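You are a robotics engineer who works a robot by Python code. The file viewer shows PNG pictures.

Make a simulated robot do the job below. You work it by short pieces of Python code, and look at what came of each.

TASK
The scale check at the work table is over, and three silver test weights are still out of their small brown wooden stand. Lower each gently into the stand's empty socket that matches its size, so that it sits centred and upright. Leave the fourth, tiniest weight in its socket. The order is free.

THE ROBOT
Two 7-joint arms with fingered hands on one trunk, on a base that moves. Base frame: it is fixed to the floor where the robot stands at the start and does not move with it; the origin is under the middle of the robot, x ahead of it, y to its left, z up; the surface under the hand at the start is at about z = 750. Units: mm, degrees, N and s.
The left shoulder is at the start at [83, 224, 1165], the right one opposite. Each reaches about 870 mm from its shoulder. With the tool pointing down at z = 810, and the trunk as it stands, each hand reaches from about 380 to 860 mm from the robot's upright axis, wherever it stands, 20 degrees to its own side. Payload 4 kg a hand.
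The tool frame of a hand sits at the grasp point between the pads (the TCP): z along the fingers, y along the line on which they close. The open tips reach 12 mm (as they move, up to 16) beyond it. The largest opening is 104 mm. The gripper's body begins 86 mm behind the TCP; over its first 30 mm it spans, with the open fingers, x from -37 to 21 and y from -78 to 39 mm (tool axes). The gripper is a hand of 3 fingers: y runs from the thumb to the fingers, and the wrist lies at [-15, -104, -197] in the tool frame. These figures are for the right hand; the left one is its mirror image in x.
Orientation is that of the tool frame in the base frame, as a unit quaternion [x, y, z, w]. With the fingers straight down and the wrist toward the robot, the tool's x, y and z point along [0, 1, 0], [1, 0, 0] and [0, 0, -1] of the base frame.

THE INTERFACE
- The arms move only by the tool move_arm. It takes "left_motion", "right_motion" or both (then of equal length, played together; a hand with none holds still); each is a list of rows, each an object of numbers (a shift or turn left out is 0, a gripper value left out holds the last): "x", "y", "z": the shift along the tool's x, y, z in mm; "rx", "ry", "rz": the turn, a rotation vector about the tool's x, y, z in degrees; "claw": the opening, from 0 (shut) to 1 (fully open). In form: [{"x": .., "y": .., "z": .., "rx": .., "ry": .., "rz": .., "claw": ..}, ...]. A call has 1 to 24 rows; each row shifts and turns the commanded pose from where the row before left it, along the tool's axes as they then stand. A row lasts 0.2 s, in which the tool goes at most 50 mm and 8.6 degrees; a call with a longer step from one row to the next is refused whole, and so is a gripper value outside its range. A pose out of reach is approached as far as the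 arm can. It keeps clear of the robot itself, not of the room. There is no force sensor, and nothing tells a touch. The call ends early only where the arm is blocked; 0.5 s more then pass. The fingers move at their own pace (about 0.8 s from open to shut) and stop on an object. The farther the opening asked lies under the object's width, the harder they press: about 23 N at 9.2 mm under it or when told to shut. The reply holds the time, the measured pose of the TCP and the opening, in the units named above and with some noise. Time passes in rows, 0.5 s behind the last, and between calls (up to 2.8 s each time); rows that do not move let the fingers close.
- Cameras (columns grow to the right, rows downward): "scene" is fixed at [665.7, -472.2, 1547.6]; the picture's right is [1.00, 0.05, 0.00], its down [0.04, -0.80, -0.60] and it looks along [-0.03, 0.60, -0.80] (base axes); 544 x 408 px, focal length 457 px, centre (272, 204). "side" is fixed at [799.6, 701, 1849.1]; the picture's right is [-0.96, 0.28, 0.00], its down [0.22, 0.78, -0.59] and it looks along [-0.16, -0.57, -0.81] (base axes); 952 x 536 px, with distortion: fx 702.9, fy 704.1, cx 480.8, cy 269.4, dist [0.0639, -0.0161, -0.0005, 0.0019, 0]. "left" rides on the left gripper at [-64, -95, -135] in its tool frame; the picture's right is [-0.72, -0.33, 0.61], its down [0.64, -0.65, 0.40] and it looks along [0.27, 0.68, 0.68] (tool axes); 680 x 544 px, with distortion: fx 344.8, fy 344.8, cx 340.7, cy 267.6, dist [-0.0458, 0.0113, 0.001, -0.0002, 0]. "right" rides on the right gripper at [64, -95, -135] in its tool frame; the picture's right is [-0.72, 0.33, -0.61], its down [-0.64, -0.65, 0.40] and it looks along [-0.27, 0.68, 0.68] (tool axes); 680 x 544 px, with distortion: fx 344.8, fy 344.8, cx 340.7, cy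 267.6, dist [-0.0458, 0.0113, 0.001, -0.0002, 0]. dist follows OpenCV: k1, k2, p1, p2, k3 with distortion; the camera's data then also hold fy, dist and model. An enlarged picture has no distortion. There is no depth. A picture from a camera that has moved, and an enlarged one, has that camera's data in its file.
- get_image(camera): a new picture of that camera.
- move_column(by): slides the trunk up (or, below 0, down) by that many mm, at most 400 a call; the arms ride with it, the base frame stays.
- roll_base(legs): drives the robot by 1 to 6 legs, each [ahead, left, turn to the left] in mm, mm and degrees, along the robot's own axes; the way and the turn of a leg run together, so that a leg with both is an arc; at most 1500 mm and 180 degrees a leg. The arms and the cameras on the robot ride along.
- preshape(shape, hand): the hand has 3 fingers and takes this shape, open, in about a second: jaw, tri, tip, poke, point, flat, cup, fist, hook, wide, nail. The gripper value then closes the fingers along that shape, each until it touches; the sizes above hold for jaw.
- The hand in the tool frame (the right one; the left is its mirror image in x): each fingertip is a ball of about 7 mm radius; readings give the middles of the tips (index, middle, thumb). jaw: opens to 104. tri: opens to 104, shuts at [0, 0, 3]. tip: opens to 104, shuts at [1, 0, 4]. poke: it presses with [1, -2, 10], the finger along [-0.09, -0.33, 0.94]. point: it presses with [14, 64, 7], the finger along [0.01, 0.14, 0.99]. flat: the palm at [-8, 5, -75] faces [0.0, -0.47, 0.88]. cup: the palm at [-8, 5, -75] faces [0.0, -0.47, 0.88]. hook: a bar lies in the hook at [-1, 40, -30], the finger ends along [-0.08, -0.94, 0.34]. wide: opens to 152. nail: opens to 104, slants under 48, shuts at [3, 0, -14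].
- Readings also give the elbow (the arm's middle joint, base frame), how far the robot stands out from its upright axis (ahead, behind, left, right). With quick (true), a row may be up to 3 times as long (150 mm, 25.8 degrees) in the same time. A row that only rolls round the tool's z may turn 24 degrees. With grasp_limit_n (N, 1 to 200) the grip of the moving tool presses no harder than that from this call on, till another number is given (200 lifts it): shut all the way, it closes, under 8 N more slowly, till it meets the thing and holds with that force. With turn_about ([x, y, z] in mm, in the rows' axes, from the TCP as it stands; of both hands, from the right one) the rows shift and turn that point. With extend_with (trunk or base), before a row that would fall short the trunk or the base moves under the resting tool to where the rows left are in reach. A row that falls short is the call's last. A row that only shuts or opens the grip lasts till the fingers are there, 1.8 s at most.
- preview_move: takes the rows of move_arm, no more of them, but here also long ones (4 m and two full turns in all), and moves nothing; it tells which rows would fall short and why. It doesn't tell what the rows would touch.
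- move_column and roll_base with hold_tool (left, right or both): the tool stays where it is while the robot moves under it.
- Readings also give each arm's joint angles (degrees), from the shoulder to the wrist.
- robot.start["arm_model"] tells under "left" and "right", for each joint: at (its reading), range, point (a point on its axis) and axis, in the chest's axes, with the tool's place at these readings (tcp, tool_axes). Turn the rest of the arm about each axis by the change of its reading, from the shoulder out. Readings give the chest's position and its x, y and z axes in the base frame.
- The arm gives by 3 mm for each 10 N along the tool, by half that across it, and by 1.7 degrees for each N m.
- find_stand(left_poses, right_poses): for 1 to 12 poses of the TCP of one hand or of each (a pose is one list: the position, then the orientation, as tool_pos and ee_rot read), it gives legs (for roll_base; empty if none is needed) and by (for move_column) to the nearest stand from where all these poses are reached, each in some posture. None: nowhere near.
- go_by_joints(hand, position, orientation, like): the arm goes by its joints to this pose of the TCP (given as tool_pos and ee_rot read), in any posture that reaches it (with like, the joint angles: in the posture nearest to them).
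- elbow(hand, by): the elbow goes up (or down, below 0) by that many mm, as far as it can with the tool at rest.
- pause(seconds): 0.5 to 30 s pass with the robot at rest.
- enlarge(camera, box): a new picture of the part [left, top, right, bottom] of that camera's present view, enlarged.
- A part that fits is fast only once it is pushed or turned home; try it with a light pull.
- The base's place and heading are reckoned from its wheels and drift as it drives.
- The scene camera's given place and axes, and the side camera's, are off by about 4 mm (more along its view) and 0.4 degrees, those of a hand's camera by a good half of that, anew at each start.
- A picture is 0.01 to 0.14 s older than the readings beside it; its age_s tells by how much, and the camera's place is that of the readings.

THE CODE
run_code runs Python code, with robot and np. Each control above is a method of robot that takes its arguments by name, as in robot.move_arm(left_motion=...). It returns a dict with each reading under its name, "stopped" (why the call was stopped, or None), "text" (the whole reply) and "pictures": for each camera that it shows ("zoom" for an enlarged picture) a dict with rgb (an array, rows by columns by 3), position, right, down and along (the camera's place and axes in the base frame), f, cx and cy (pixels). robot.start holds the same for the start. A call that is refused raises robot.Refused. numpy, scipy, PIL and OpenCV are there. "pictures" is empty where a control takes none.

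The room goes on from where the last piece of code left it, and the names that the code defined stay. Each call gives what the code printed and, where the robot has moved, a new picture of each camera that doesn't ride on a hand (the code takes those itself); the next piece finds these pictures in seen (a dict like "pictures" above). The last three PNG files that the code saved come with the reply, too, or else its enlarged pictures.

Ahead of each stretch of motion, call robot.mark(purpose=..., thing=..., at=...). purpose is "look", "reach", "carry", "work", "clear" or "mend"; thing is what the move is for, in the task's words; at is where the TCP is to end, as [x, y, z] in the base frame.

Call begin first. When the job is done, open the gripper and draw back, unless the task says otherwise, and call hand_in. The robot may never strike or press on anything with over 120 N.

Request:
begin()

```text
The code runs in /workdir/runs/start0.
clock: 0.0
left_tool_pos: [526.6, 219.7, 1045.9]
left_ee_rot: [0.707, 0.707, -0.001, 0.0]
left_opening: 103.7
left_shape: jaw
left_fingertips: [[-6.5, 57.3, 2.9], [11.2, 58.7, 5.3], [0.1, -58.9, 1.7]]
left_joint angles: [39.6, 41.3, -6.0, 125.6, 42.4, -115.2, 38.8]
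left_elbow: [294.2, 406.4, 1002.8]
right_tool_pos: [472.7, -183.3, 977.5]
right_ee_rot: [0.707, 0.707, -0.001, -0.001]
right_opening: 103.9
right_shape: jaw
right_fingertips: [[5.7, 57.4, 3.4], [-11.3, 59.1, 3.9], [0.1, -58.8, 1.7]]
right_joint angles: [30.8, 45.2, -17.0, 137.9, 39.1, -109.7, 51.5]
right_elbow: [252.5, -429.5, 983.4]
trunk travel left (down, up): [-575.0, 365.0]
robot x, y, heading: [-3.7, -0.6, -0.2]
stands out: [602.0, 339.0, 484.0, 506.0]
chest position: [3.3, 0.2, 1159.1]
chest axes: [[1.0, 0.0, -0.0023], [0.0, 1.0, 0.0], [0.0023, 0.0, 1.0]]
at 0 s; pictures: scene, side
```

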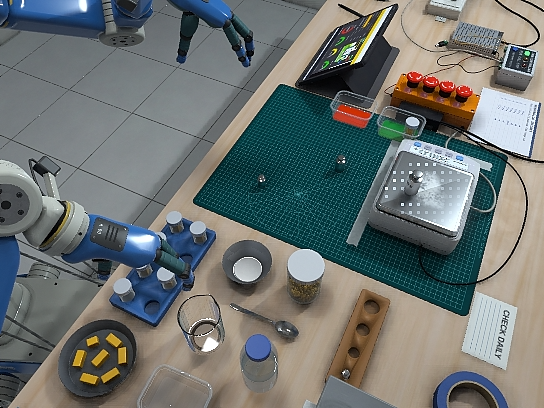

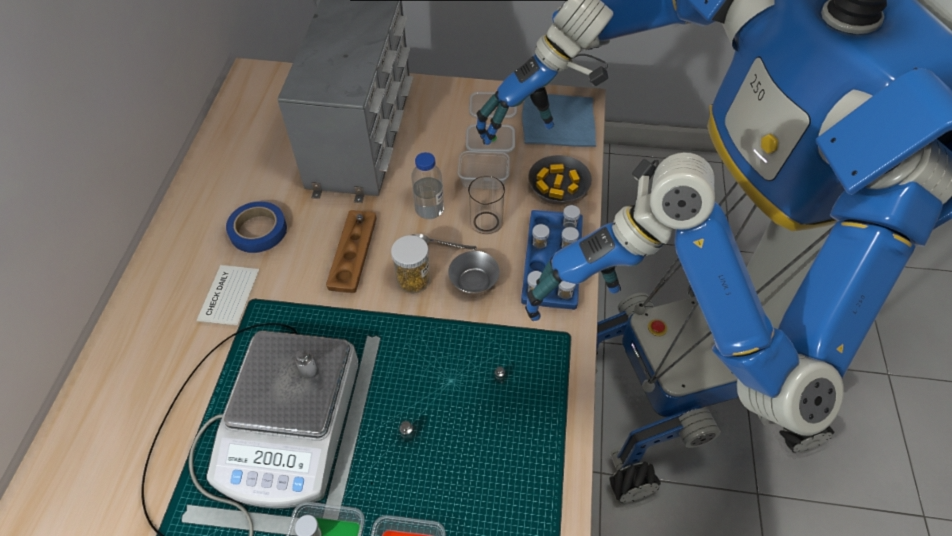

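```python
from PIL import Image
import cv2, json
print({k:(v if k!='pictures' else None) for k,v in robot.start.items() if k not in('text',)})
for c,p in robot.start['pictures'].items():
    print(c,{k:v for k,v in p.items() if k!='rgb'})
Z={}
def zoom(name,cam,box):
    r=robot.enlarge(camera=cam,box=box)
    p=r['pictures']['zoom']; Z[name]=p
    Image.fromarray(p['rgb']).save(name+'.png')
    print(name,p['rgb'].shape,{k:v for k,v in p.items() if k!='rgb'})
    return p
zoom('st_scene','scene',[310,280,420,400])
zoom('st_side','side',[300,195,410,305])
```

```text
{'stopped': None, 'clock': 0.0, 'left_tool_pos': [526.6, 219.7, 1045.9], 'left_ee_rot': [0.707, 0.707, -0.001, 0.0], 'left_opening': 103.7, 'left_shape': 'jaw', 'left_fingertips': [[-6.5, 57.3, 2.9], [11.2, 58.7, 5.3], [0.1, -58.9, 1.7]], 'left_joint angles': [39.6, 41.3, -6.0, 125.6, 42.4, -115.2, 38.8], 'left_elbow': [294.2, 406.4, 1002.8], 'right_tool_pos': [472.7, -183.3, 977.5], 'right_ee_rot': [0.707, 0.707, -0.001, -0.001], 'right_opening': 103.9, 'right_shape': 'jaw', 'right_fingertips': [[5.7, 57.4, 3.4], [-11.3, 59.1, 3.9], [0.1, -58.8, 1.7]], 'right_joint angles': [30.8, 45.2, -17.0, 137.9, 39.1, -109.7, 51.5], 'right_elbow': [252.5, -429.5, 983.4], 'trunk travel left (down, up)': [-575.0, 365.0], 'robot x, y, heading': [-3.7, -0.6, -0.2], 'stands out': [602.0, 339.0, 484.0, 506.0], 'chest position': [3.3, 0.2, 1159.1], 'chest axes': [[1.0, 0.0, -0.0023], [0.0, 1.0, 0.0], [0.0023, 0.0, 1.0]], 'pictures': None, 'arm_model': {'left': {'at': [39.57, 41.25, -6.01, 125.64, 42.4, -115.21, 38.77], 'range': [[-66.0, 170.0], [-23.0, 147.0], [-147.0, 147.0], [2.0, 144.0], [-164.0, 164.0], [-115.0, 115.0], [-172.0, 172.0]], 'point': [[67.3, 155.0, 1.0], [80.4, 223.6, 5.6], [136.4, 281.0, -47.3], [290.7, 406.7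, -154.2], [350.0, 358.6, -79.6], [416.3, 235.3, 87.0], [449.5, 235.3, 43.1]], 'axis': [[0.0007, -0.9553, -0.2955], [0.7695, -0.1882, 0.6103], [-0.5829, -0.5976, 0.5506], [0.1791, -0.7554, -0.6303], [-0.3045, 0.5666, -0.7656], [-0.4986, -0.7797, -0.3787], [-0.6046, -0.0003, 0.7965]], 'slides': [False, False, False, False, False, False, False], 'tcp': [521.4, 220.2, -109.9], 'tool_axes': [[-0.0002, 1.0, 0.0002], [1.0, 0.0002, 0.0035], [0.0035, 0.0002, -1.0]]}, 'right': {'at': [30.76, 45.16, -16.99, 137.87, 39.1, -109.72, 51.55], 'range': [[-66.0, 170.0], [-23.0, 147.0], [-147.0, 147.0], [2.0, 144.0], [-164.0, 164.0], [-115.0, 115.0], [-172.0, 172.0]], 'point': [[67.3, -155.0, 1.0], [77.9, -224.1, 3.8], [121.3, -288.7, -52.4], [249.6, -428.6, -175.1], [305.3, -358.7, -116.9], [362.3, -198.2, 18.5], [395.6, -198.2, -25.3]], 'axis': [[-0.0007, -0.9553, 0.2955], [-0.8582, -0.1511, -0.4905], [0.453, -0.6723, -0.5855], [0.0199, -0.6489, 0.7606], [0.262, 0.7376, 0.6224], [0.624, -0.6214, 0.4737], [0.6046, -0.0001, -0.7965]], 'slides': [False, False, False, False, False, False, False], 'tcp': [467.5, -183.1, -178.4], 'tool_axes': [[-0.0004, 1.0, -0.0004], [1.0, 0.0004, 0.0035], [0.0035, -0.0004, -1.0]]}}}
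scene {'position': array([ 665.7, -472.2, 1547.6]), 'right': array([0.9987, 0.05  , 0.    ]), 'down': array([ 0.0401, -0.8002, -0.5984]), 'along': array([-0.0299,  0.5976, -0.8012]), 'f': 457.4, 'cx': 272.0, 'cy': 204.0, 'age_s': 0.028}
right {'position': array([ 377.6, -119.6, 1112.6]), 'right': array([ 0.3274, -0.719 ,  0.6131]), 'down': array([-0.6527, -0.6413, -0.4035]), 'along': array([ 0.6833, -0.2681, -0.6792]), 'f': 344.8, 'cx': 340.7, 'cy': 267.6, 'fy': 344.8, 'dist': array([-0.0458,  0.0113,  0.001 , -0.0002,  0.    ]), 'model': 'radial', 'age_s': 0.047}
left {'position': array([ 431.3,  156.5, 1180.5]), 'right': array([-0.3273, -0.719 , -0.6131]), 'down': array([-0.6537,  0.6409, -0.4025]), 'along': array([ 0.6823,  0.2689, -0.6797]), 'f': 344.8, 'cx': 340.7, 'cy': 267.6, 'fy': 344.8, 'dist': array([-0.0458,  0.0113,  0.001 , -0.0002,  0.    ]), 'model': 'radial', 'age_s': 0.033}
side {'position': array([ 799.6,  701. , 1849.1]), 'right': array([-0.9604,  0.2785,  0.    ]), 'down': array([ 0.2249,  0.7754, -0.5901]), 'along': array([-0.1644, -0.5668, -0.8073]), 'f': 702.9, 'cx': 480.8, 'cy': 269.4, 'fy': 704.1, 'dist': array([ 0.0639, -0.0161, -0.0005,  0.0019,  0.    ]), 'model': 'radial', 'age_s': 0.031}
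st_scene (408, 544, 3) {'position': array([ 665.7, -472.2, 1547.6]), 'right': array([0.9987, 0.05  , 0.    ]), 'down': array([ 0.0401, -0.8002, -0.5984]), 'along': array([-0.0299,  0.5976, -0.8012]), 'f': 1555.1, 'cx': -44.2, 'cy': -258.4, 'age_s': 0.028}
st_side (537, 952, 3) {'position': array([ 799.6,  701. , 1849.1]), 'right': array([-0.9604,  0.2785,  0.    ]), 'down': array([ 0.2249,  0.7754, -0.5901]), 'along': array([-0.1644, -0.5668, -0.8073]), 'f': 3437.2, 'cx': 1089.7, 'cy': 362.7, 'age_s': 0.031}
at 0 s; pictures: st_scene.png, st_side.png
```

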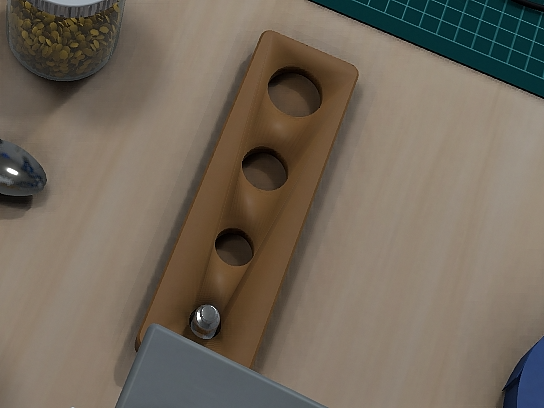

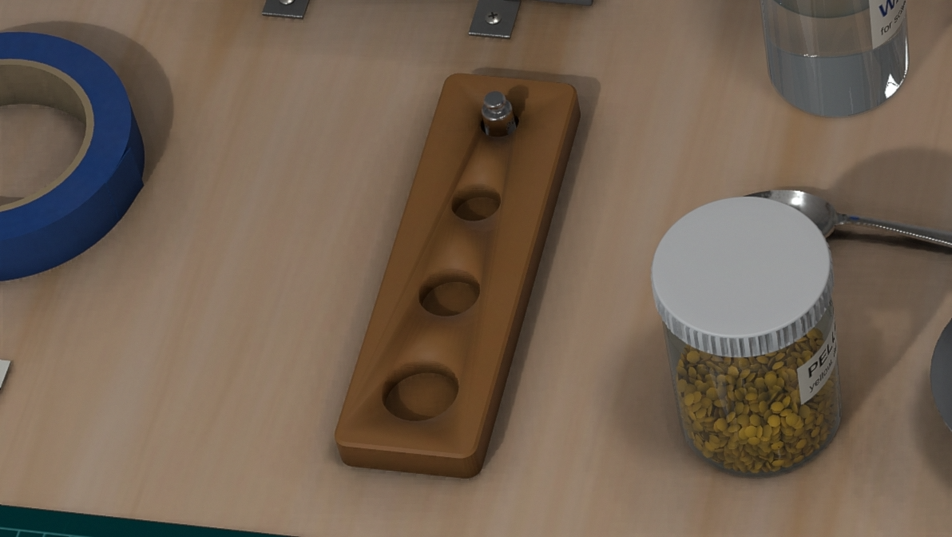

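```python
zoom('wA_scene','scene',[370,150,460,218])
zoom('wA_side','side',[230,320,388,410])
zoom('wBC_scene','scene',[250,135,350,210])
```

```text
wA_scene (408, 544, 3) {'position': array([ 665.7, -472.2, 1547.6]), 'right': array([0.9987, 0.05  , 0.    ]), 'down': array([ 0.0401, -0.8002, -0.5984]), 'along': array([-0.0299,  0.5976, -0.8012]), 'f': 2744.2, 'cx': -586.0, 'cy': 324.0, 'age_s': 0.028}
wA_side (537, 952, 3) {'position': array([ 799.6,  701. , 1849.1]), 'right': array([-0.9604,  0.2785,  0.    ]), 'down': array([ 0.2249,  0.7754, -0.5901]), 'along': array([-0.1644, -0.5668, -0.8073]), 'f': 4201.0, 'cx': 1497.5, 'cy': -300.2, 'age_s': 0.031}
wBC_scene (408, 544, 3) {'position': array([ 665.7, -472.2, 1547.6]), 'right': array([0.9987, 0.05  , 0.    ]), 'down': array([ 0.0401, -0.8002, -0.5984]), 'along': array([-0.0299,  0.5976, -0.8012]), 'f': 2488.1, 'cx': 119.7, 'cy': 375.4, 'age_s': 0.028}
at 0 s; pictures: wA_scene.png, wA_side.png, wBC_scene.png
```

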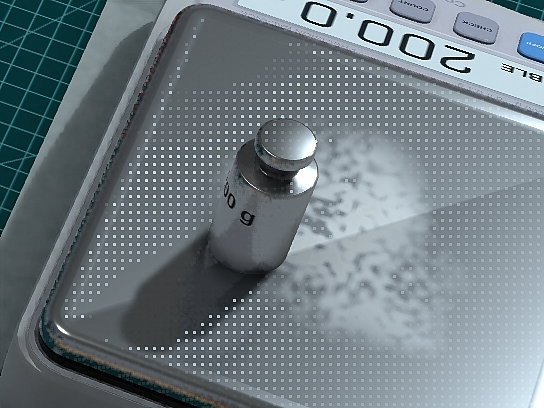

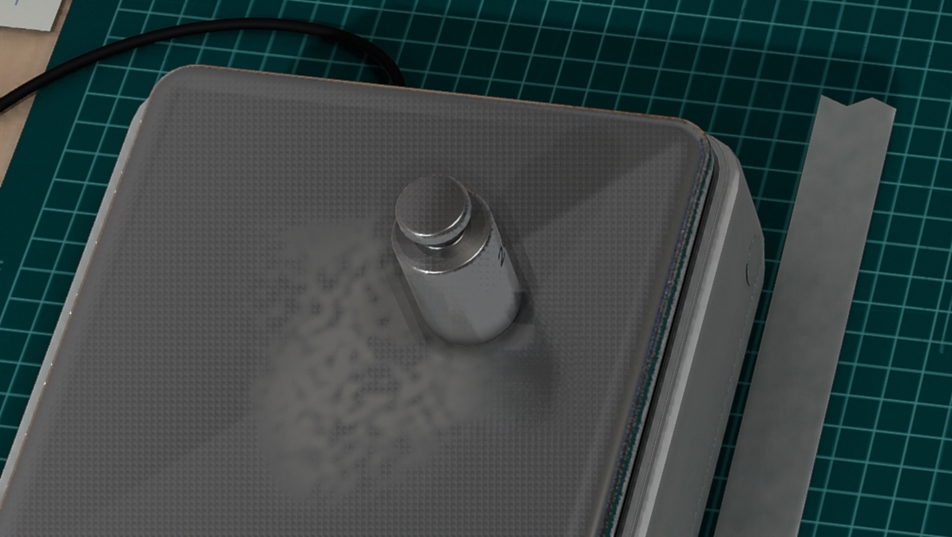

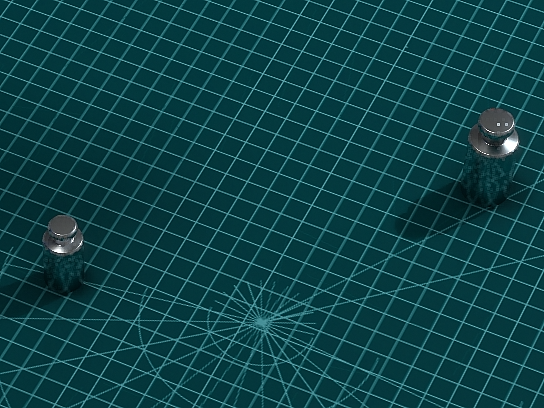

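```python
zoom('wBC_side','side',[375,355,533,445])
for c in ['left','right']:
    p=robot.get_image(camera=c)['pictures'][c]; Z[c+'0']=p
    Image.fromarray(p['rgb']).save(c+'0.png')
```

```text
wBC_side (537, 952, 3) {'position': array([ 799.6,  701. , 1849.1]), 'right': array([-0.9604,  0.2785,  0.    ]), 'down': array([ 0.2249,  0.7754, -0.5901]), 'along': array([-0.1644, -0.5668, -0.8073]), 'f': 4219.6, 'cx': 636.6, 'cy': -512.0, 'age_s': 0.031}
at 0 s; pictures: wBC_side.png, left0.png, right0.png
```

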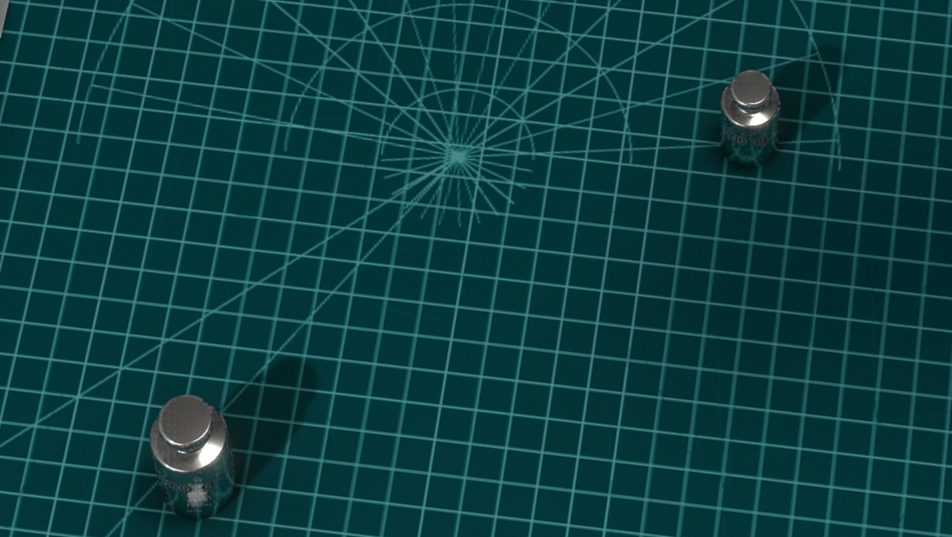

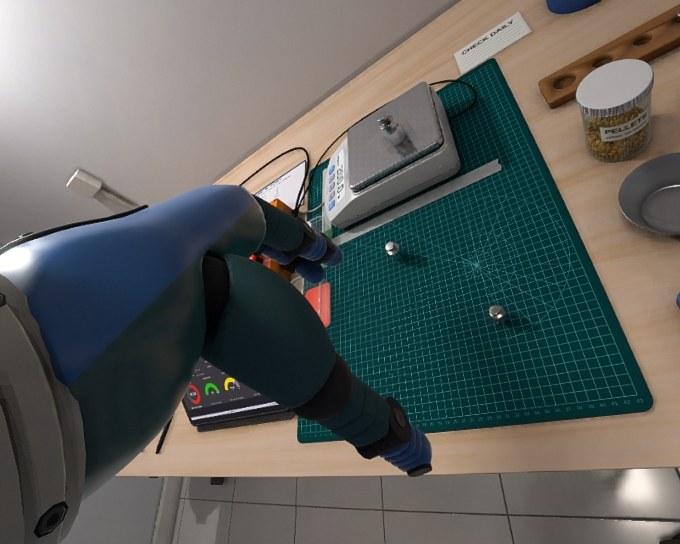

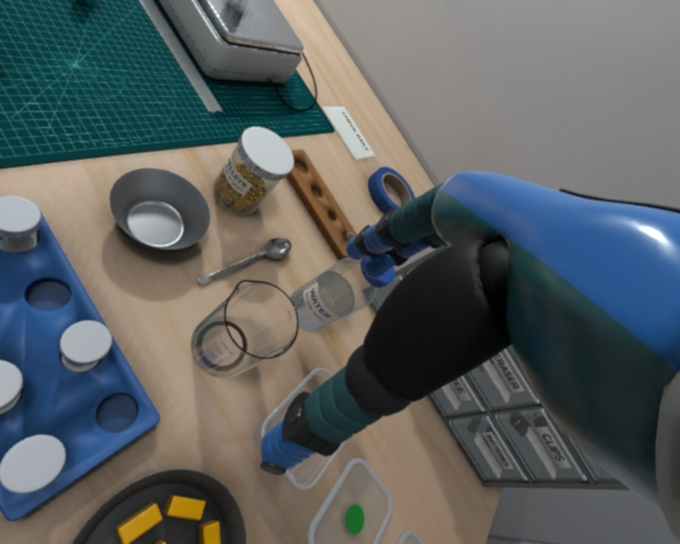

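```python
from scipy.spatial.transform import Rotation as Rot
from scipy.optimize import least_squares
np.set_printoptions(precision=2,suppress=True,linewidth=150)
def camR(p):
    M=np.array([p['right'],p['down'],p['along']],float)
    u,s,vt=np.linalg.svd(M); return u@vt
def Kof(p): return np.array([[p['f'],0,p['cx']],[0,p.get('fy',p['f']),p['cy']],[0,0,1.]])
def ray(p,uv):
    d=p.get('dist',None)
    if d is not None:
        xy=cv2.undistortPoints(np.array([[uv]],float),Kof(p),np.array(d,float))[0,0]
    else: xy=[(uv[0]-p['cx'])/p['f'],(uv[1]-p['cy'])/p.get('fy',p['f'])]
    v=camR(p).T@np.array([xy[0],xy[1],1.]); return np.array(p['position'],float),v/np.linalg.norm(v)
def proj(p,X):
    X=np.atleast_2d(np.array(X,float)); c=(X-p['position'])@camR(p).T
    d=p.get('dist',None)
    o,_=cv2.projectPoints(c.reshape(-1,1,3),np.zeros(3),np.zeros(3),Kof(p),np.zeros(5) if d is None else np.array(d,float))
    return o.reshape(-1,2).squeeze()
def tri(obs):
    A=np.zeros((3,3));b=np.zeros(3);R=[]
    for p,uv in obs:
        o,v=ray(p,uv);M=np.eye(3)-np.outer(v,v);A+=M;b+=M@o;R.append((o,M))
    X=np.linalg.solve(A,b);return X,[round(float(np.linalg.norm(M@(X-o))),2) for o,M in R]
def onz(p,uv,z):
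    o,v=ray(p,uv);return o+v*(z-o[2])/v[2]
pts={'A':[('wA_scene',(287,141)),('wA_side',(433,205))],
'B':[('wBC_scene',(497,121)),('wBC_side',(185,420))],
'C':[('wBC_scene',(62,225)),('wBC_side',(750,88))],
'star':[('wBC_scene',(262,323)),('wBC_side',(457,156))],
'S1':[('st_scene',(294.5,92)),('st_side',(421,392))],
'S2':[('st_scene',(265,168)),('st_side',(449.5,294))],
'S3':[('st_scene',(234,247)),('st_side',(476.5,203))],
'T':[('st_scene',(207,315)),('st_side',(494.5,99))]}
for k,v in pts.items(): print(k,tri([(Z[n],uv) for n,uv in v]))
zoom('st_scene2','scene',[340,283,408,351]);
zoom('st_side2','side',[325,205,385,295]);
```

```text
A (array([914.29, 105.86, 887.76]), [1.39, 1.39])
B (array([785.49, 224.11, 797.51]), [0.75, 0.75])
C (array([611.06, 166.98, 789.19]), [0.38, 0.38])
star (array([692.54, 147.66, 755.72]), [0.37, 0.37])
S1 (array([ 830.73, -115.88,  768.5 ]), [1.34, 1.34])
S2 (array([ 811.89, -159.38,  769.37]), [1.33, 1.33])
S3 (array([ 793.45, -201.65,  769.81]), [1.36, 1.36])
T (array([ 776.53, -240.52,  784.93]), [1.71, 1.71])
st_scene2 (408, 544, 3) {'position': array([ 665.7, -472.2, 1547.6]), 'right': array([1.  , 0.05, 0.  ]), 'down': array([ 0.04, -0.8 , -0.6 ]), 'along': array([-0.03,  0.6 , -0.8 ]), 'f': 2744.2, 'cx': -340.0, 'cy': -474.0, 'age_s': 0.028}
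st_side2 (537, 952, 3) {'position': array([ 799.6,  701. , 1849.1]), 'right': array([-0.96,  0.28,  0.  ]), 'down': array([ 0.22,  0.78, -0.59]), 'along': array([-0.16, -0.57, -0.81]), 'f': 4201.0, 'cx': 1226.7, 'cy': 383.7, 'age_s': 0.031}
at 0 s; pictures: st_scene2.png, st_side2.png
```

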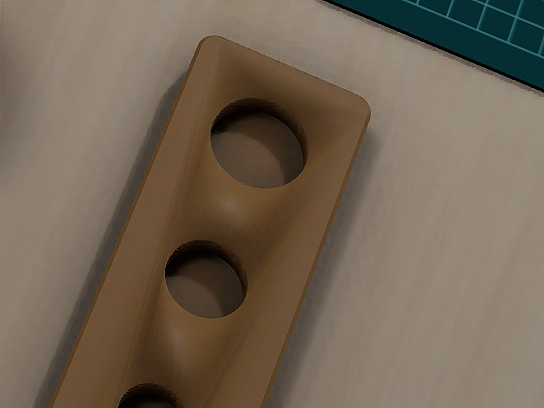

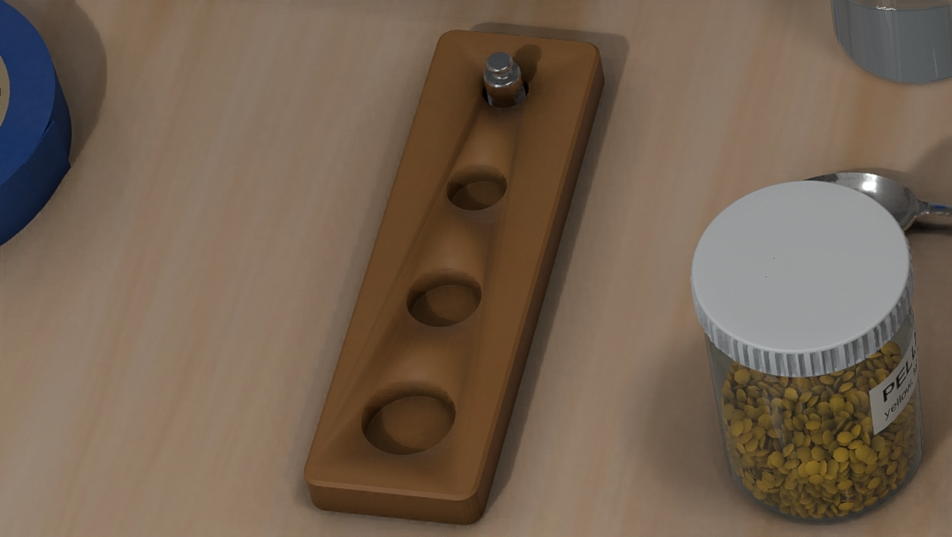

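```python
S=robot.start['pictures']; sc=S['scene']; sd=S['side']
print('edge scene',[onz(sc,uv,752) for uv in [(327,0),(218,168),(110,277),(12,404)]])
print('edge side',[onz(sd,uv,752) for uv in [(605,90),(598,300),(590,530)]])
print('jar top',tri([(sc,(306,264)),(sd,(409,250))]))
print('bottle top',tri([(sc,(258,346)),(sd,(425,159))]))
print('beaker top',tri([(sc,(199,315)),(sd,(486,191))]))
print('cab corner',tri([(sc,(328,375)),(sd,(371,108))]))
for uv in [(378,193),(303,187),(411,80)]: print('cab foot',onz(sd,uv,752))
for uv in [(279,99),(371,108),(400,3)]: print('cab top',onz(sd,uv,985))
for uv in [(636,485),(808,440),(700,428),(632,303)]: print('wheel',onz(sd,uv,50))
zoom('ov_side','side',[260,0,620,320]);
zoom('base_side','side',[560,230,952,536]);
zoom('ov_scene','scene',[140,200,420,408]);
```

```text
edge scene [array([773.36, 958.01, 752.  ]), array([506.42, 218.52, 752.  ]), array([330.99, -70.98, 752.  ]), array([ 231.47, -308.04,  752.  ])]
edge side [array([ 149.93, -489.66,  752.  ]), array([385.59,  59.75, 752.  ]), array([553.73, 444.01, 752.  ])]
jar top (array([706.53, -78.24, 849.12]), [1.47, 1.47])
bottle top (array([ 634.78, -243.53,  898.22]), [0.69, 0.69])
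beaker top (array([ 533.29, -179.25,  846.28]), [0.65, 0.65])
cab corner (array([ 719.57, -305.78,  989.47]), [4.62, 4.62])
cab foot [ 728.12 -319.41  752.  ]
cab foot [ 876.16 -379.44  752.  ]
cab foot [ 580.81 -653.65  752.  ]
cab top [ 871.67 -379.52  985.  ]
cab top [ 714.59 -310.05  985.  ]
cab top [ 594.71 -609.77  985.  ]
wheel [241.48 207.51  50.  ]
wheel [-243.81  217.62   50.  ]
wheel [ 13.04 111.2   50.  ]
wheel [  25.59 -311.69   50.  ]
ov_side (537, 952, 3) {'position': array([ 799.6,  701. , 1849.1]), 'right': array([-0.96,  0.28,  0.  ]), 'down': array([ 0.22,  0.78, -0.59]), 'along': array([-0.16, -0.57, -0.81]), 'f': 1191.6, 'cx': 544.7, 'cy': 451.0, 'age_s': 0.031}
base_side (537, 952, 3) {'position': array([ 799.6,  701. , 1849.1]), 'right': array([-0.96,  0.28,  0.  ]), 'down': array([ 0.22,  0.78, -0.59]), 'along': array([-0.16, -0.57, -0.81]), 'f': 1245.2, 'cx': 115.9, 'cy': 69.5, 'age_s': 0.031}
ov_scene (408, 544, 3) {'position': array([ 665.7, -472.2, 1547.6]), 'right': array([1.  , 0.05, 0.  ]), 'down': array([ 0.04, -0.8 , -0.6 ]), 'along': array([-0.03,  0.6 , -0.8 ]), 'f': 888.6, 'cx': 256.5, 'cy': 11.7, 'age_s': 0.028}
at 0 s; pictures: ov_side.png, base_side.png, ov_scene.png
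```

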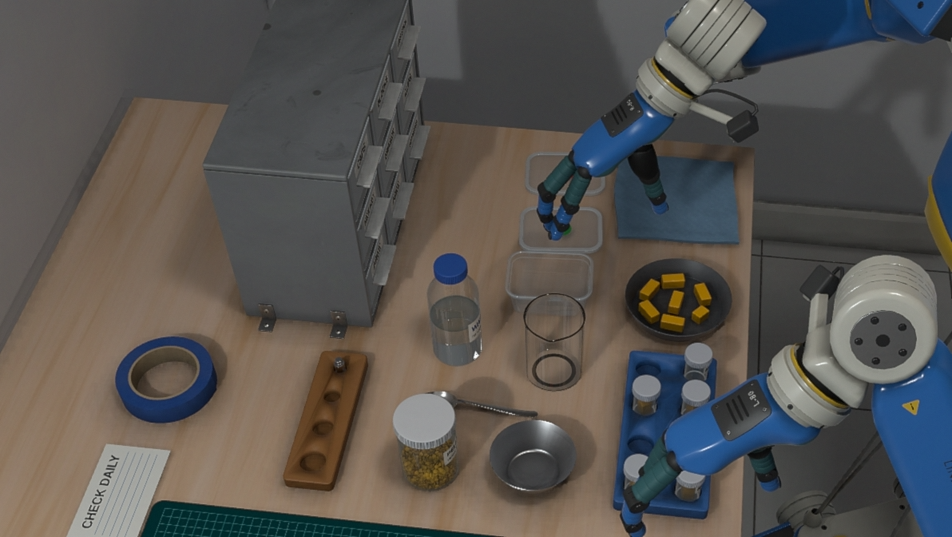

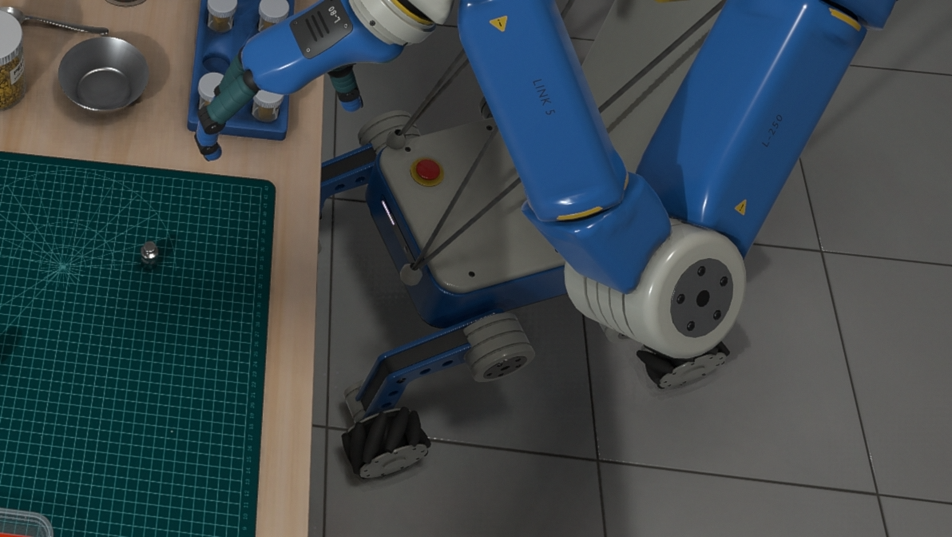

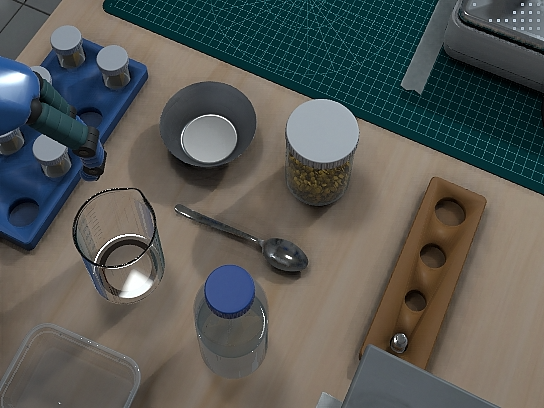

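```python
th=np.radians(-23.4); nU=np.array([np.cos(th),np.sin(th),0]); nV=np.array([-np.sin(th),np.cos(th),0])
def uv(X): X=np.array(X,float); return np.array([X@nU,X@nV,X[2]])
def xy(u,v,z): return nU*u+nV*v+np.array([0,0,z])
for px in [(620,143),(700,150)]: print('wall foot',uv(onz(sd,px,0)))
def Rdown(yaw):
    a=np.radians(yaw); y=np.array([np.cos(a),np.sin(a),0]); z=np.array([0,0,-1.]); x=np.cross(y,z)
    return np.column_stack([x,y,z])
def pose(p,yaw): return list(map(float,p))+list(map(float,Rot.from_matrix(Rdown(yaw)).as_quat()))
AM=robot.start['arm_model']['left']
def fk(q):
    T=np.eye(4); P=[]
    for i in range(7):
        pt=np.array(AM['point'][i]); ax=np.array(AM['axis'][i]); ax=ax/np.linalg.norm(ax)
        P.append((T@np.r_[pt,1])[:3])
        R=Rot.from_rotvec(ax*np.radians(q[i]-AM['at'][i])).as_matrix(); M=np.eye(4); M[:3,:3]=R; M[:3,3]=pt-R@pt
        T=T@M
    return (T@np.r_[AM['tcp'],1])[:3],T[:3,:3]@np.array(AM['tool_axes']).T,P
rng=np.array(AM['range'])
def ik(p,R,base,q0=None,dz=0):
    Rb=Rot.from_euler('z',base[2],degrees=True).as_matrix(); c=np.array([base[0],base[1],0])+Rb@np.array([7,0.8,1159.1+dz])
    pc=Rb.T@(np.array(p)-c); Rc=Rb.T@R
    q0=np.clip(np.array(AM['at'] if q0 is None else q0),rng[:,0]+1,rng[:,1]-1)
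    def f(q):
        a,b,_=fk(q); return np.r_[a-pc,5*np.degrees(Rot.from_matrix(b@Rc.T).as_rotvec()),0.01*(q-q0)]
    s=least_squares(f,q0,bounds=(rng[:,0],rng[:,1])); P=fk(s.x)[2]
    return s.x,np.linalg.norm(s.fun[:6]),Rb@P[3]+c,Rb@P[5]+c
tg={'A':(914,106,868),'B':(785,224,780),'C':(611,167,776),'S1':(831,-116,795),'S2':(812,-159,787),'S3':(793,-202,781)}
for base in [(95,20,-23.4),(120,10,-23.4),(100,20,-30)]:
    print(base)
    for k,p in tg.items():
        for yaw in (-23.4,-35):
            q,e,el,w=ik(p,Rdown(yaw),base); print(k,yaw,q.round(0),round(e,1),uv(el).round(0),uv(w).round(0))
print(robot.find_stand(left_poses=[pose(p,-30) for p in tg.values()])['text'])
```

```text
wall foot [  184.34 -1023.11     0.  ]
wall foot [ -106.17 -1020.5      0.  ]
(95, 20, -23.4)
A -23.4 [ 40.  41.  -8.  66.  41. -68.   1.] 0.0 [ 377.  463. 1004.] [ 692.  475. 1065.]
A -35 [ 41.  41.  -5.  61.  48. -69. -15.] 0.0 [ 383.  459. 1008.] [ 697.  496. 1065.]
B -23.4 [  5.  44.   7.  93.  45. -64.  -1.] 0.0 [210. 505. 935.] [527. 533. 977.]
B -35 [  7.  42.  10.  89.  53. -67. -19.] 0.0 [218. 500. 933.] [532. 553. 977.]
C -23.4 [-19.  40.   2. 128.  30. -68.  19.] 0.0 [ 82. 488. 924.] [390. 411. 973.]
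C -35 [-19.  40.   5. 126.  40. -66.   3.] 0.0 [ 83. 489. 925.] [395. 432. 973.]
S1 -23.4 [ 44.  23. -26.  68.  22. -65.  28.] 0.0 [408. 361. 968.] [704. 239. 992.]
S1 -35 [ 43.  24. -24.  66.  30. -62.  13.] 0.0 [407. 366. 969.] [709. 259. 992.]
S2 -23.4 [ 46.  19. -29.  65.  19. -65.  33.] 0.0 [416. 334. 969.] [704. 192. 984.]
S2 -35 [ 45.  20. -27.  64.  27. -61.  17.] 0.0 [415. 341. 969.] [709. 212. 984.]
S3 -23.4 [ 48.  14. -32.  61.  16. -65.  37.] 0.0 [424. 303. 973.] [704. 145. 978.]
S3 -35 [ 48.  15. -30.  60.  23. -61.  22.] 0.0 [423. 312. 972.] [709. 165. 978.]
(120, 10, -23.4)
A -23.4 [ 34.  43.  -6.  75.  41. -70.   4.] 0.0 [380. 477. 990.] [ 692.  475. 1065.]
A -35 [ 35.  42.  -3.  70.  49. -71. -12.] 0.0 [385. 474. 993.] [ 697.  496. 1065.]
B -23.4 [ -0.  43.   9.  98.  44. -65.  -1.] 0.0 [210. 504. 929.] [527. 533. 977.]
B -35 [  2.  42.  12.  94.  53. -68. -19.] 0.0 [219. 500. 926.] [532. 553. 977.]
C -23.4 [-24.  39.   4. 132.  29. -67.  17.] 0.0 [ 80. 482. 927.] [390. 411. 973.]
C -35 [-24.  39.   7. 129.  40. -65.   1.] 0.0 [ 81. 482. 928.] [395. 432. 973.]
S1 -23.4 [ 39.  25. -27.  76.  21. -69.  31.] 0.0 [417. 377. 954.] [704. 239. 992.]
S1 -35 [ 39.  26. -25.  75.  29. -65.  16.] 0.0 [415. 383. 955.] [709. 259. 992.]
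S2 -23.4 [ 41.  20. -30.  74.  17. -69.  35.] 0.0 [426. 350. 953.] [704. 192. 984.]
S2 -35 [ 41.  22. -28.  73.  26. -65.  21.] 0.0 [424. 358. 954.] [709. 212. 984.]
S3 -23.4 [ 44.  16. -33.  70.  14. -69.  39.] 0.0 [435. 320. 956.] [704. 145. 978.]
S3 -35 [ 43.  17. -31.  70.  22. -64.  25.] 0.0 [433. 330. 956.] [709. 165. 978.]
(100, 20, -30)
A -23.4 [ 29.  47.   0.  74.  43. -70.   3.] 0.0 [379. 472. 993.] [ 692.  475. 1065.]
A -35 [ 30.  47.   3.  70.  50. -71. -13.] 0.0 [385. 468. 995.] [ 697.  496. 1065.]
B -23.4 [ -5.  42.  18.  97.  45. -66.  -4.] 0.0 [212. 494. 928.] [527. 533. 977.]
B -35 [ -3.  41.  21.  93.  53. -69. -21.] 0.0 [222. 490. 925.] [532. 553. 977.]
C -23.4 [-28.  34.  12. 131.  30. -67.  14.] 0.0 [ 77. 466. 923.] [390. 411. 973.]
C -35 [-28.  34.  15. 129.  41. -66.  -2.] 0.0 [ 80. 466. 922.] [395. 432. 973.]
S1 -23.4 [ 36.  30. -22.  77.  22. -68.  31.] 0.0 [416. 376. 955.] [704. 239. 992.]
S1 -35 [ 35.  31. -20.  76.  31. -65.  16.] 0.0 [414. 382. 956.] [709. 259. 992.]
S2 -23.4 [ 38.  26. -25.  75.  19. -69.  35.] 0.0 [426. 350. 954.] [704. 192. 984.]
S2 -35 [ 38.  27. -24.  74.  27. -64.  21.] 0.0 [424. 357. 954.] [709. 212. 984.]
S3 -23.4 [ 41.  22. -29.  71.  16. -69.  39.] 0.0 [435. 320. 955.] [704. 145. 978.]
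S3 -35 [ 40.  23. -27.  71.  23. -64.  25.] 0.0 [433. 329. 955.] [709. 165. 978.]
legs: [[150.0, 150.0, 0.0], [0.0, 0.0, -60.0]]
by: 0.0
at 0 s; pictures: scene, side
```

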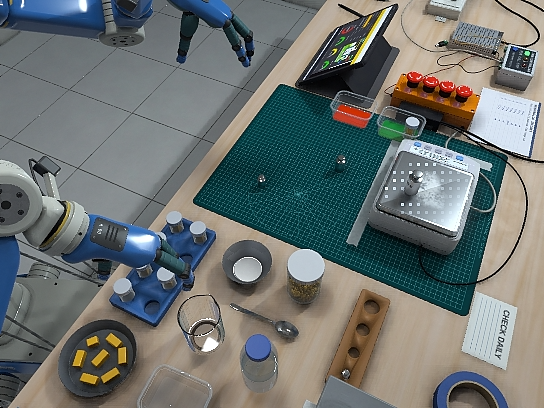

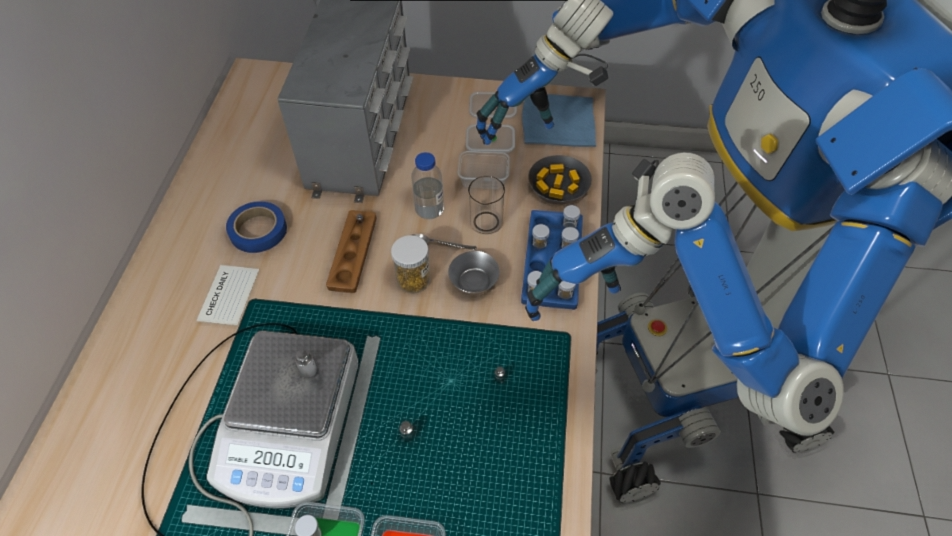

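```python
def rect(p,z,u0,u1,v0,v1,s=3):
    U,V=np.meshgrid(np.arange(u0,u1,1/s),np.arange(v0,v1,1/s))
    X=U.reshape(-1,1)*nU+V.reshape(-1,1)*nV+np.array([0,0,z])
    m=projf(p,X).reshape(U.shape+(2,)).astype(np.float32)
    return cv2.remap(p['rgb'],m[...,0]+PO,m[...,1]+PO,cv2.INTER_CUBIC)
PO=-0.5
def projf(p,X):
    c=(np.atleast_2d(X)-p['position'])@camR(p).T
    x=c[:,0]/c[:,2];y=c[:,1]/c[:,2]
    d=p.get('dist',None)
    if d is not None:
        r2=x*x+y*y;k=1+d[0]*r2+d[1]*r2*r2+d[4]*r2**3
        x,y=x*k+2*d[2]*x*y+d[3]*(r2+2*x*x),y*k+d[2]*(r2+2*y*y)+2*d[3]*x*y
    return np.c_[p['f']*x+p['cx'],p.get('fy',p['f'])*y+p['cy']]
def zq(name,cam,box):
    p=robot.enlarge(camera=cam,box=[int(b) for b in box])['pictures']['zoom']; Z[name]=p; return p
zq('m_scene','scene',[190,80,400,260]); zq('m_scene_b','scene',[330,160,520,320])
zq('m_side','side',[170,290,600,536]); zq('m_left','left',[320,100,680,440]); zq('m_right','right',[0,0,340,200])
ims=[rect(Z[n],752,370,760,260,700,1.6) for n in ['m_scene','m_side','m_left']]
Image.fromarray(np.hstack(ims)).save('rect.png')
```

```text
at 0 s; pictures: rect.png
```

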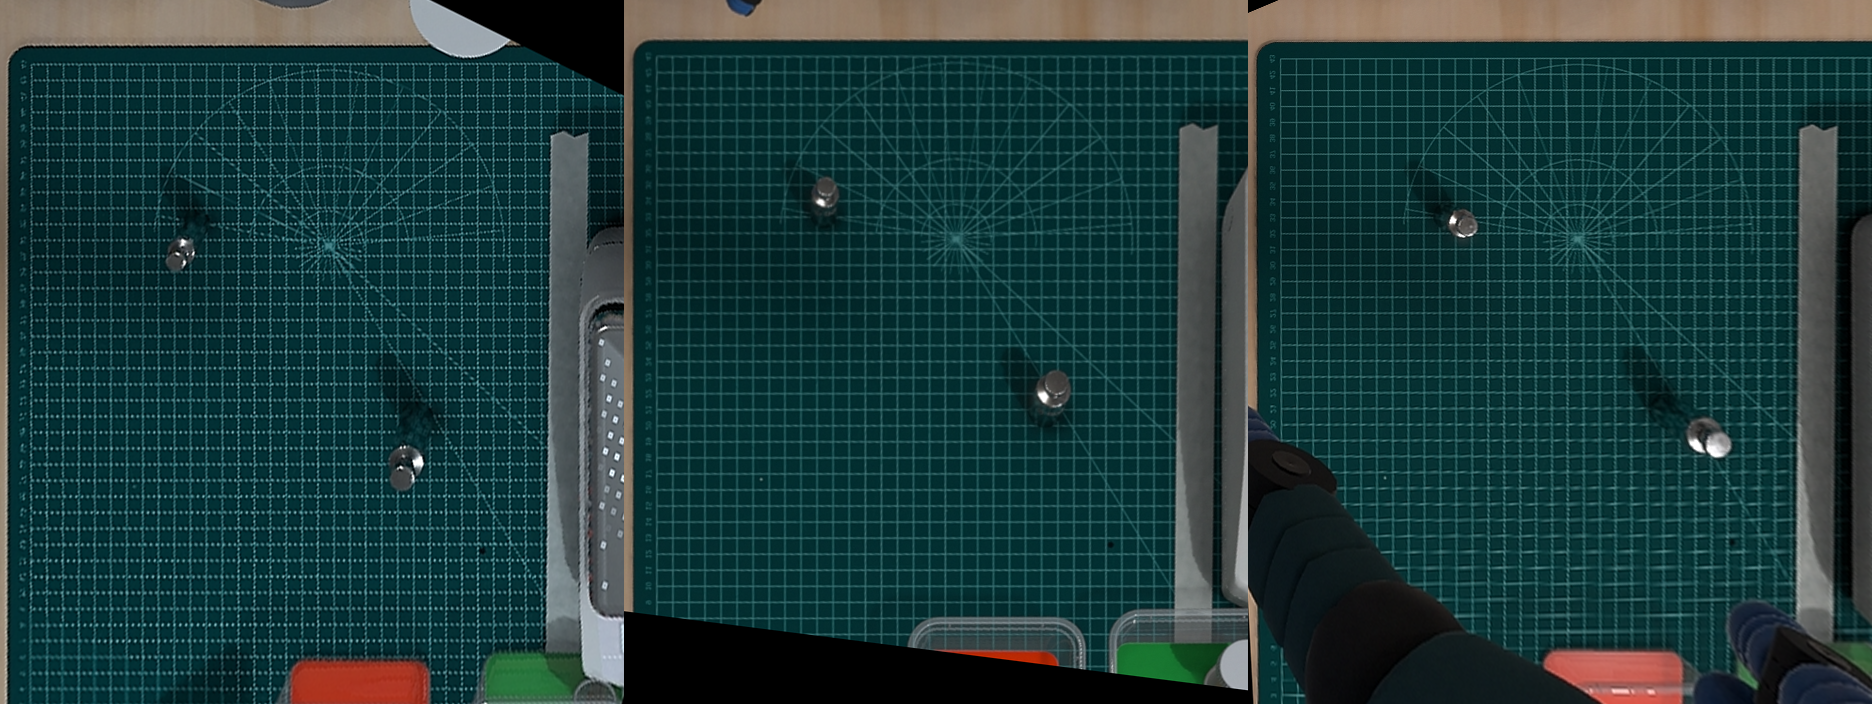

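```python
def corr(p,c):
    # c: rotation (deg, camera axes) and shift (camera axes)
    R=camR(p); R2=Rot.from_rotvec(np.radians(c[:3])).as_matrix()@R
    q=dict(p); q['right'],q['down'],q['along']=R2; q['position']=np.array(p['position'])+R.T@np.array(c[3:6]); return q
def matX(m,G):
    a=th+np.radians(m[3]); e1=np.array([np.cos(a),np.sin(a),0]); e2=np.array([-np.sin(a),np.cos(a),0])
    G=np.atleast_2d(G); return xy(m[0],m[1],m[2])+G[:,:1]*e1*m[4]+G[:,1:2]*e2*m[5]
def gridobs(p,m,off=(0,0),W=30,step=20,thr=0.25):
    out=[];s=4;t=(np.arange(W*s)+0.5)/s-W/2
    A,B=np.meshgrid(t,t); g=p['rgb'].astype(np.float32); H,Wd=g.shape[:2]
    for gu in range(20,560,step):
        for gv in range(20,420,step):
            c=projf(p,matX(m,[[gu+off[0]+a,gv+off[1]+b] for a in(-W/2,W/2) for b in (-W/2,W/2)]))
            if c.min()<2 or c[:,0].max()>Wd-2 or c[:,1].max()>H-2: continue
            if ((matX(m,[gu,gv])[0]-p['position'])@p['along'])<60: continue
            mp=projf(p,matX(m,np.c_[A.ravel()+gu+off[0],B.ravel()+gv+off[1]])).reshape(A.shape+(2,)).astype(np.float32)-0.5
            im=cv2.remap(g,mp[...,0],mp[...,1],cv2.INTER_LINEAR)
            green=(im[...,1]>im[...,0]*1.15+4)&(im[...,1]>im[...,2]*0.8)
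            if green.mean()<0.985: continue
            I=im[...,1]; I=I-cv2.GaussianBlur(I,(0,0),5*s); d=[];ok=True
            for pr in (np.median(I,0),np.median(I,1)):
                sh=np.arange(-5,5,0.02); F=[np.sum(pr*np.exp(-2j*np.pi*k*t/10))/len(t) for k in (1,2,3)]
                sc_=sum((F[k-1]*np.exp(2j*np.pi*k*sh/10)).real for k in (1,2,3))
                d.append(sh[sc_.argmax()]); ok&=sc_.max()>2.0
            if ok: out.append((gu,gv,*projf(p,matX(m,[gu+off[0]+d[0],gv+off[1]+d[1]]))[0],*d))
    return np.array(out)
zq('m_scene_c','scene',[190,130,300,230]);zq('m_scene_d','scene',[260,160,380,260]);zq('m_scene_e','scene',[250,80,380,180]);zq('m_scene_f','scene',[360,230,490,320]);zq('m_scene_g','scene',[420,130,520,260])
zq('m_side_b','side',[360,310,580,430]);zq('m_side_c','side',[340,420,570,536]);zq('m_side_d','side',[160,290,380,420]);
zq('m_left_b','left',[440,50,600,200]);zq('m_left_c','left',[400,190,650,420])
zq('m_right_b','right',[0,0,200,165]);zq('m_right_c','right',[170,20,340,150])
mat=np.array([390.8,296,752,0,1,1.])
tiles={'scene':['m_scene_c','m_scene_d','m_scene_e','m_scene_f','m_scene_g'],'side':['m_side_b','m_side_c','m_side_d'],'left':['m_left','m_left_b','m_left_c'],'right':['m_right_b','m_right_c']}
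offs={'scene':(-1,4),'side':(0.5,-0.5),'left':(0,0),'right':(0,0)}
OB={}
for c,ns in tiles.items():
    for n in ns:
        o=gridobs(Z[n],mat,offs[c]); OB[n]=o
        if len(o): print(n,len(o),o[:,4:].mean(0),o[:,4:].std(0),o[:,4:].min(0),o[:,4:].max(0))
```

```text
m_scene_c 100 [-0.85 -0.22] [0.23 0.08] [-1.3  -0.38] [-0.36 -0.06]
m_scene_d 100 [-1.34 -0.38] [0.23 0.07] [-1.94 -0.58] [-0.92 -0.24]
m_scene_e 135 [-1.08 -0.05] [0.23 0.19] [-1.54 -0.34] [-0.64  0.44]
m_scene_f 24 [-2.26 -0.64] [0.22 0.06] [-2.66 -0.76] [-1.92 -0.56]
m_scene_g 6 [-1.8  -0.45] [0.28 0.26] [-2.1  -0.68] [-1.4  -0.06]
m_side_b 130 [-0.63 -0.11] [0.23 0.18] [-1.   -0.42] [-0.18  0.22]
m_side_c 116 [-0.65  0.31] [0.21 0.15] [-0.96 -0.02] [-0.28  0.58]
m_side_d 16 [ 0.03 -0.3 ] [0.12 0.02] [-0.2  -0.34] [ 0.28 -0.26]
m_left 248 [-1.48 -0.7 ] [0.65 0.47] [-3.14 -1.64] [-0.4   0.32]
m_left_b 34 [-2.75 -0.51] [0.27 0.19] [-3.3 -0.9] [-2.24 -0.16]
m_left_c 159 [-1.41 -0.5 ] [0.48 0.37] [-2.28 -1.12] [-0.44  0.34]
m_right_b 85 [ 2.78 -2.42] [0.93 0.98] [ 1.02 -4.04] [ 4.24 -0.32]
m_right_c 31 [-1.52 -3.  ] [2.98 0.45] [-4.36 -3.78] [ 4.88 -2.2 ]
at 0 s; pictures: 031_zoom.png, 032_zoom.png, 033_zoom.png
```

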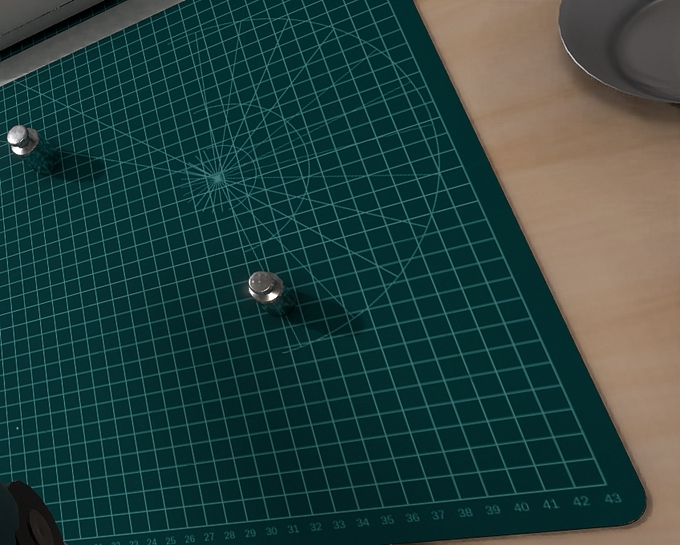

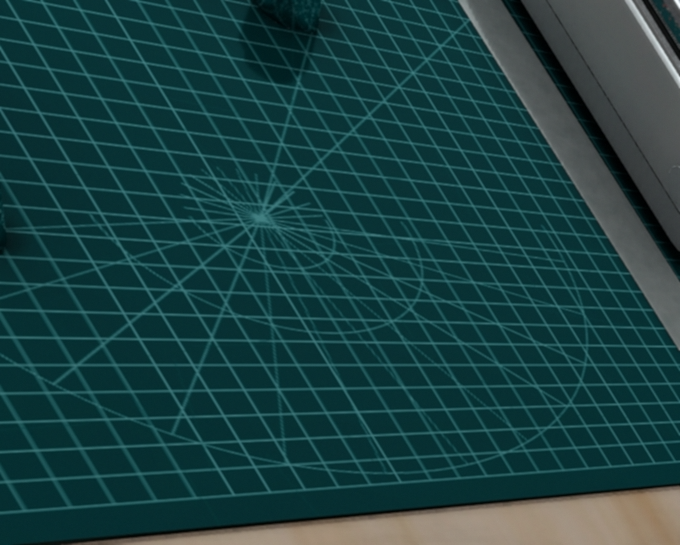

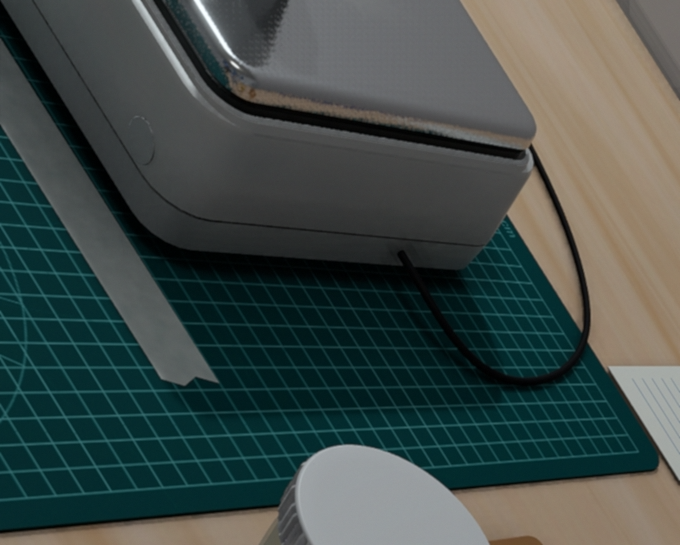

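```python
st=uv(onz(Z['m_right_b'],(262,218),752)); print(st)
offs['right']=(st[0]-577.2+1,st[1]-409.5-0.5)
for n in tiles['right']:
    o=gridobs(Z[n],mat,offs['right']); OB[n]=o; print(n,len(o),o[:,4:].mean(0),o[:,4:].std(0))
cams=['scene','side','left','right']; sig={'scene':(0.4,4),'side':(0.4,4),'left':(0.25,2.4),'right':(0.25,2.4)}
def resBA(x,verbose=False):
    m=np.r_[x[:4],1+x[4]/1000,1+x[5]/1000]; r=[x[4:6]/1.0]
    for i,c in enumerate(cams):
        cc=x[6+6*i:12+6*i]; r.append(cc[:3]/sig[c][0]); r.append(cc[3:]/sig[c][1]*np.array([1,1,0.7]))
        for n in tiles[c]:
            o=OB[n]
            if len(o)==0: continue
            q=corr(Z[n],cc); X=matX(m,o[:,:2]); e=(projf(q,X)-o[:,2:4])*(((X-q['position'])@q['along'])/q['f'])[:,None]
            if verbose: print(n,e.std(0).round(3),e.mean(0).round(3))
            r.append(e.ravel()/0.15)
    return np.concatenate(r)
x0=np.r_[mat[:4],0,0,np.zeros(24)]
s=least_squares(resBA,x0,loss='soft_l1'); resBA(s.x,True); print(s.x[:6]); print(s.x[6:].reshape(4,6))
mat=np.r_[s.x[:4],1+s.x[4]/1000,1+s.x[5]/1000]; CC={c:s.x[6+6*i:12+6*i] for i,c in enumerate(cams)}
for k,v in pts.items():
    X,e=tri([(corr(Z[n],CC[n.split('_')[1]]),p) for n,p in v]); print(k,X,uv(X),e)
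zoom('st_left','left',[530,0,680,120]);zoom('wA_left','left',[340,85,453,175]);zoom('st_right','right',[260,140,400,260]);
```

```text
[580.22 417.65 752.  ]
m_right_b 86 [-1.26  0.04] [0.96 0.98]
m_right_c 30 [ 1.94 -0.54] [2.25 0.44]
m_scene_c [0.05 0.02] [-0.01  0.  ]
m_scene_d [0.05 0.03] [0.01 0.  ]
m_scene_e [0.05 0.02] [0.01 0.  ]
m_scene_f [0.01 0.01] [-0.02 -0.01]
m_scene_g [0.03 0.03] [-0.07 -0.06]
m_side_b [0.05 0.03] [-0.01 -0.01]
m_side_c [0.05 0.02] [0.   0.02]
m_side_d [0.02 0.01] [0.03 0.01]
m_left [0.03 0.05] [-0.01  0.01]
m_left_b [0.01 0.04] [0.03 0.07]
m_left_c [0.03 0.05] [ 0.01 -0.03]
m_right_b [0.07 0.02] [ 0.01 -0.  ]
m_right_c [1.66 0.07] [0.43 0.  ]
[389.64 296.22 752.45  -0.07  -0.37   0.01]
[[ 0.25  0.12 -0.08  1.26 -1.73 -6.23]
 [-0.   -0.02 -0.07  0.6   0.96  2.66]
 [ 0.11 -0.11  0.03 -2.64 -1.28 -2.12]
 [ 0.11  0.1  -0.04 -2.05  3.21  3.46]]
A [914.48 104.87 885.66] [797.62 459.43 885.66] [0.01, 0.01]
B [785.2  223.29 794.91] [631.95 516.77 794.91] [0.09, 0.09]
C [610.1  166.37 786.36] [493.85 394.99 786.36] [0.31, 0.31]
star [691.85 146.74 752.58] [576.67 409.44 752.58] [0.0, 0.0]
S1 [ 830.66 -117.99  764.6 ] [809.21 221.61 764.6 ] [0.11, 0.11]
S2 [ 811.74 -161.71  765.22] [809.2  173.97 765.22] [0.11, 0.11]
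S3 [ 793.21 -204.25  765.37] [809.09 127.57 765.37] [0.15, 0.15]
T [ 776.22 -243.32  780.33] [809.01  84.96 780.33] [0.5, 0.5]
st_left (545, 680, 3) {'position': array([ 431.3,  156.5, 1180.5]), 'right': array([-0.33, -0.72, -0.61]), 'down': array([-0.65,  0.64, -0.4 ]), 'along': array([ 0.68,  0.27, -0.68]), 'f': 1439.9, 'cx': -807.9, 'cy': 1175.6, 'age_s': 0.033}
wA_left (545, 680, 3) {'position': array([ 431.3,  156.5, 1180.5]), 'right': array([-0.33, -0.72, -0.61]), 'down': array([-0.65,  0.64, -0.4 ]), 'along': array([ 0.68,  0.27, -0.68]), 'f': 2021.5, 'cx': 6.8, 'cy': 1090.5, 'age_s': 0.033}
st_right (545, 680, 3) {'position': array([ 377.6, -119.6, 1112.6]), 'right': array([ 0.33, -0.72,  0.61]), 'down': array([-0.65, -0.64, -0.4 ]), 'along': array([ 0.68, -0.27, -0.68]), 'f': 1550.9, 'cx': 388.6, 'cy': 579.3, 'age_s': 0.047}
at 0 s; pictures: st_left.png, wA_left.png, st_right.png
```

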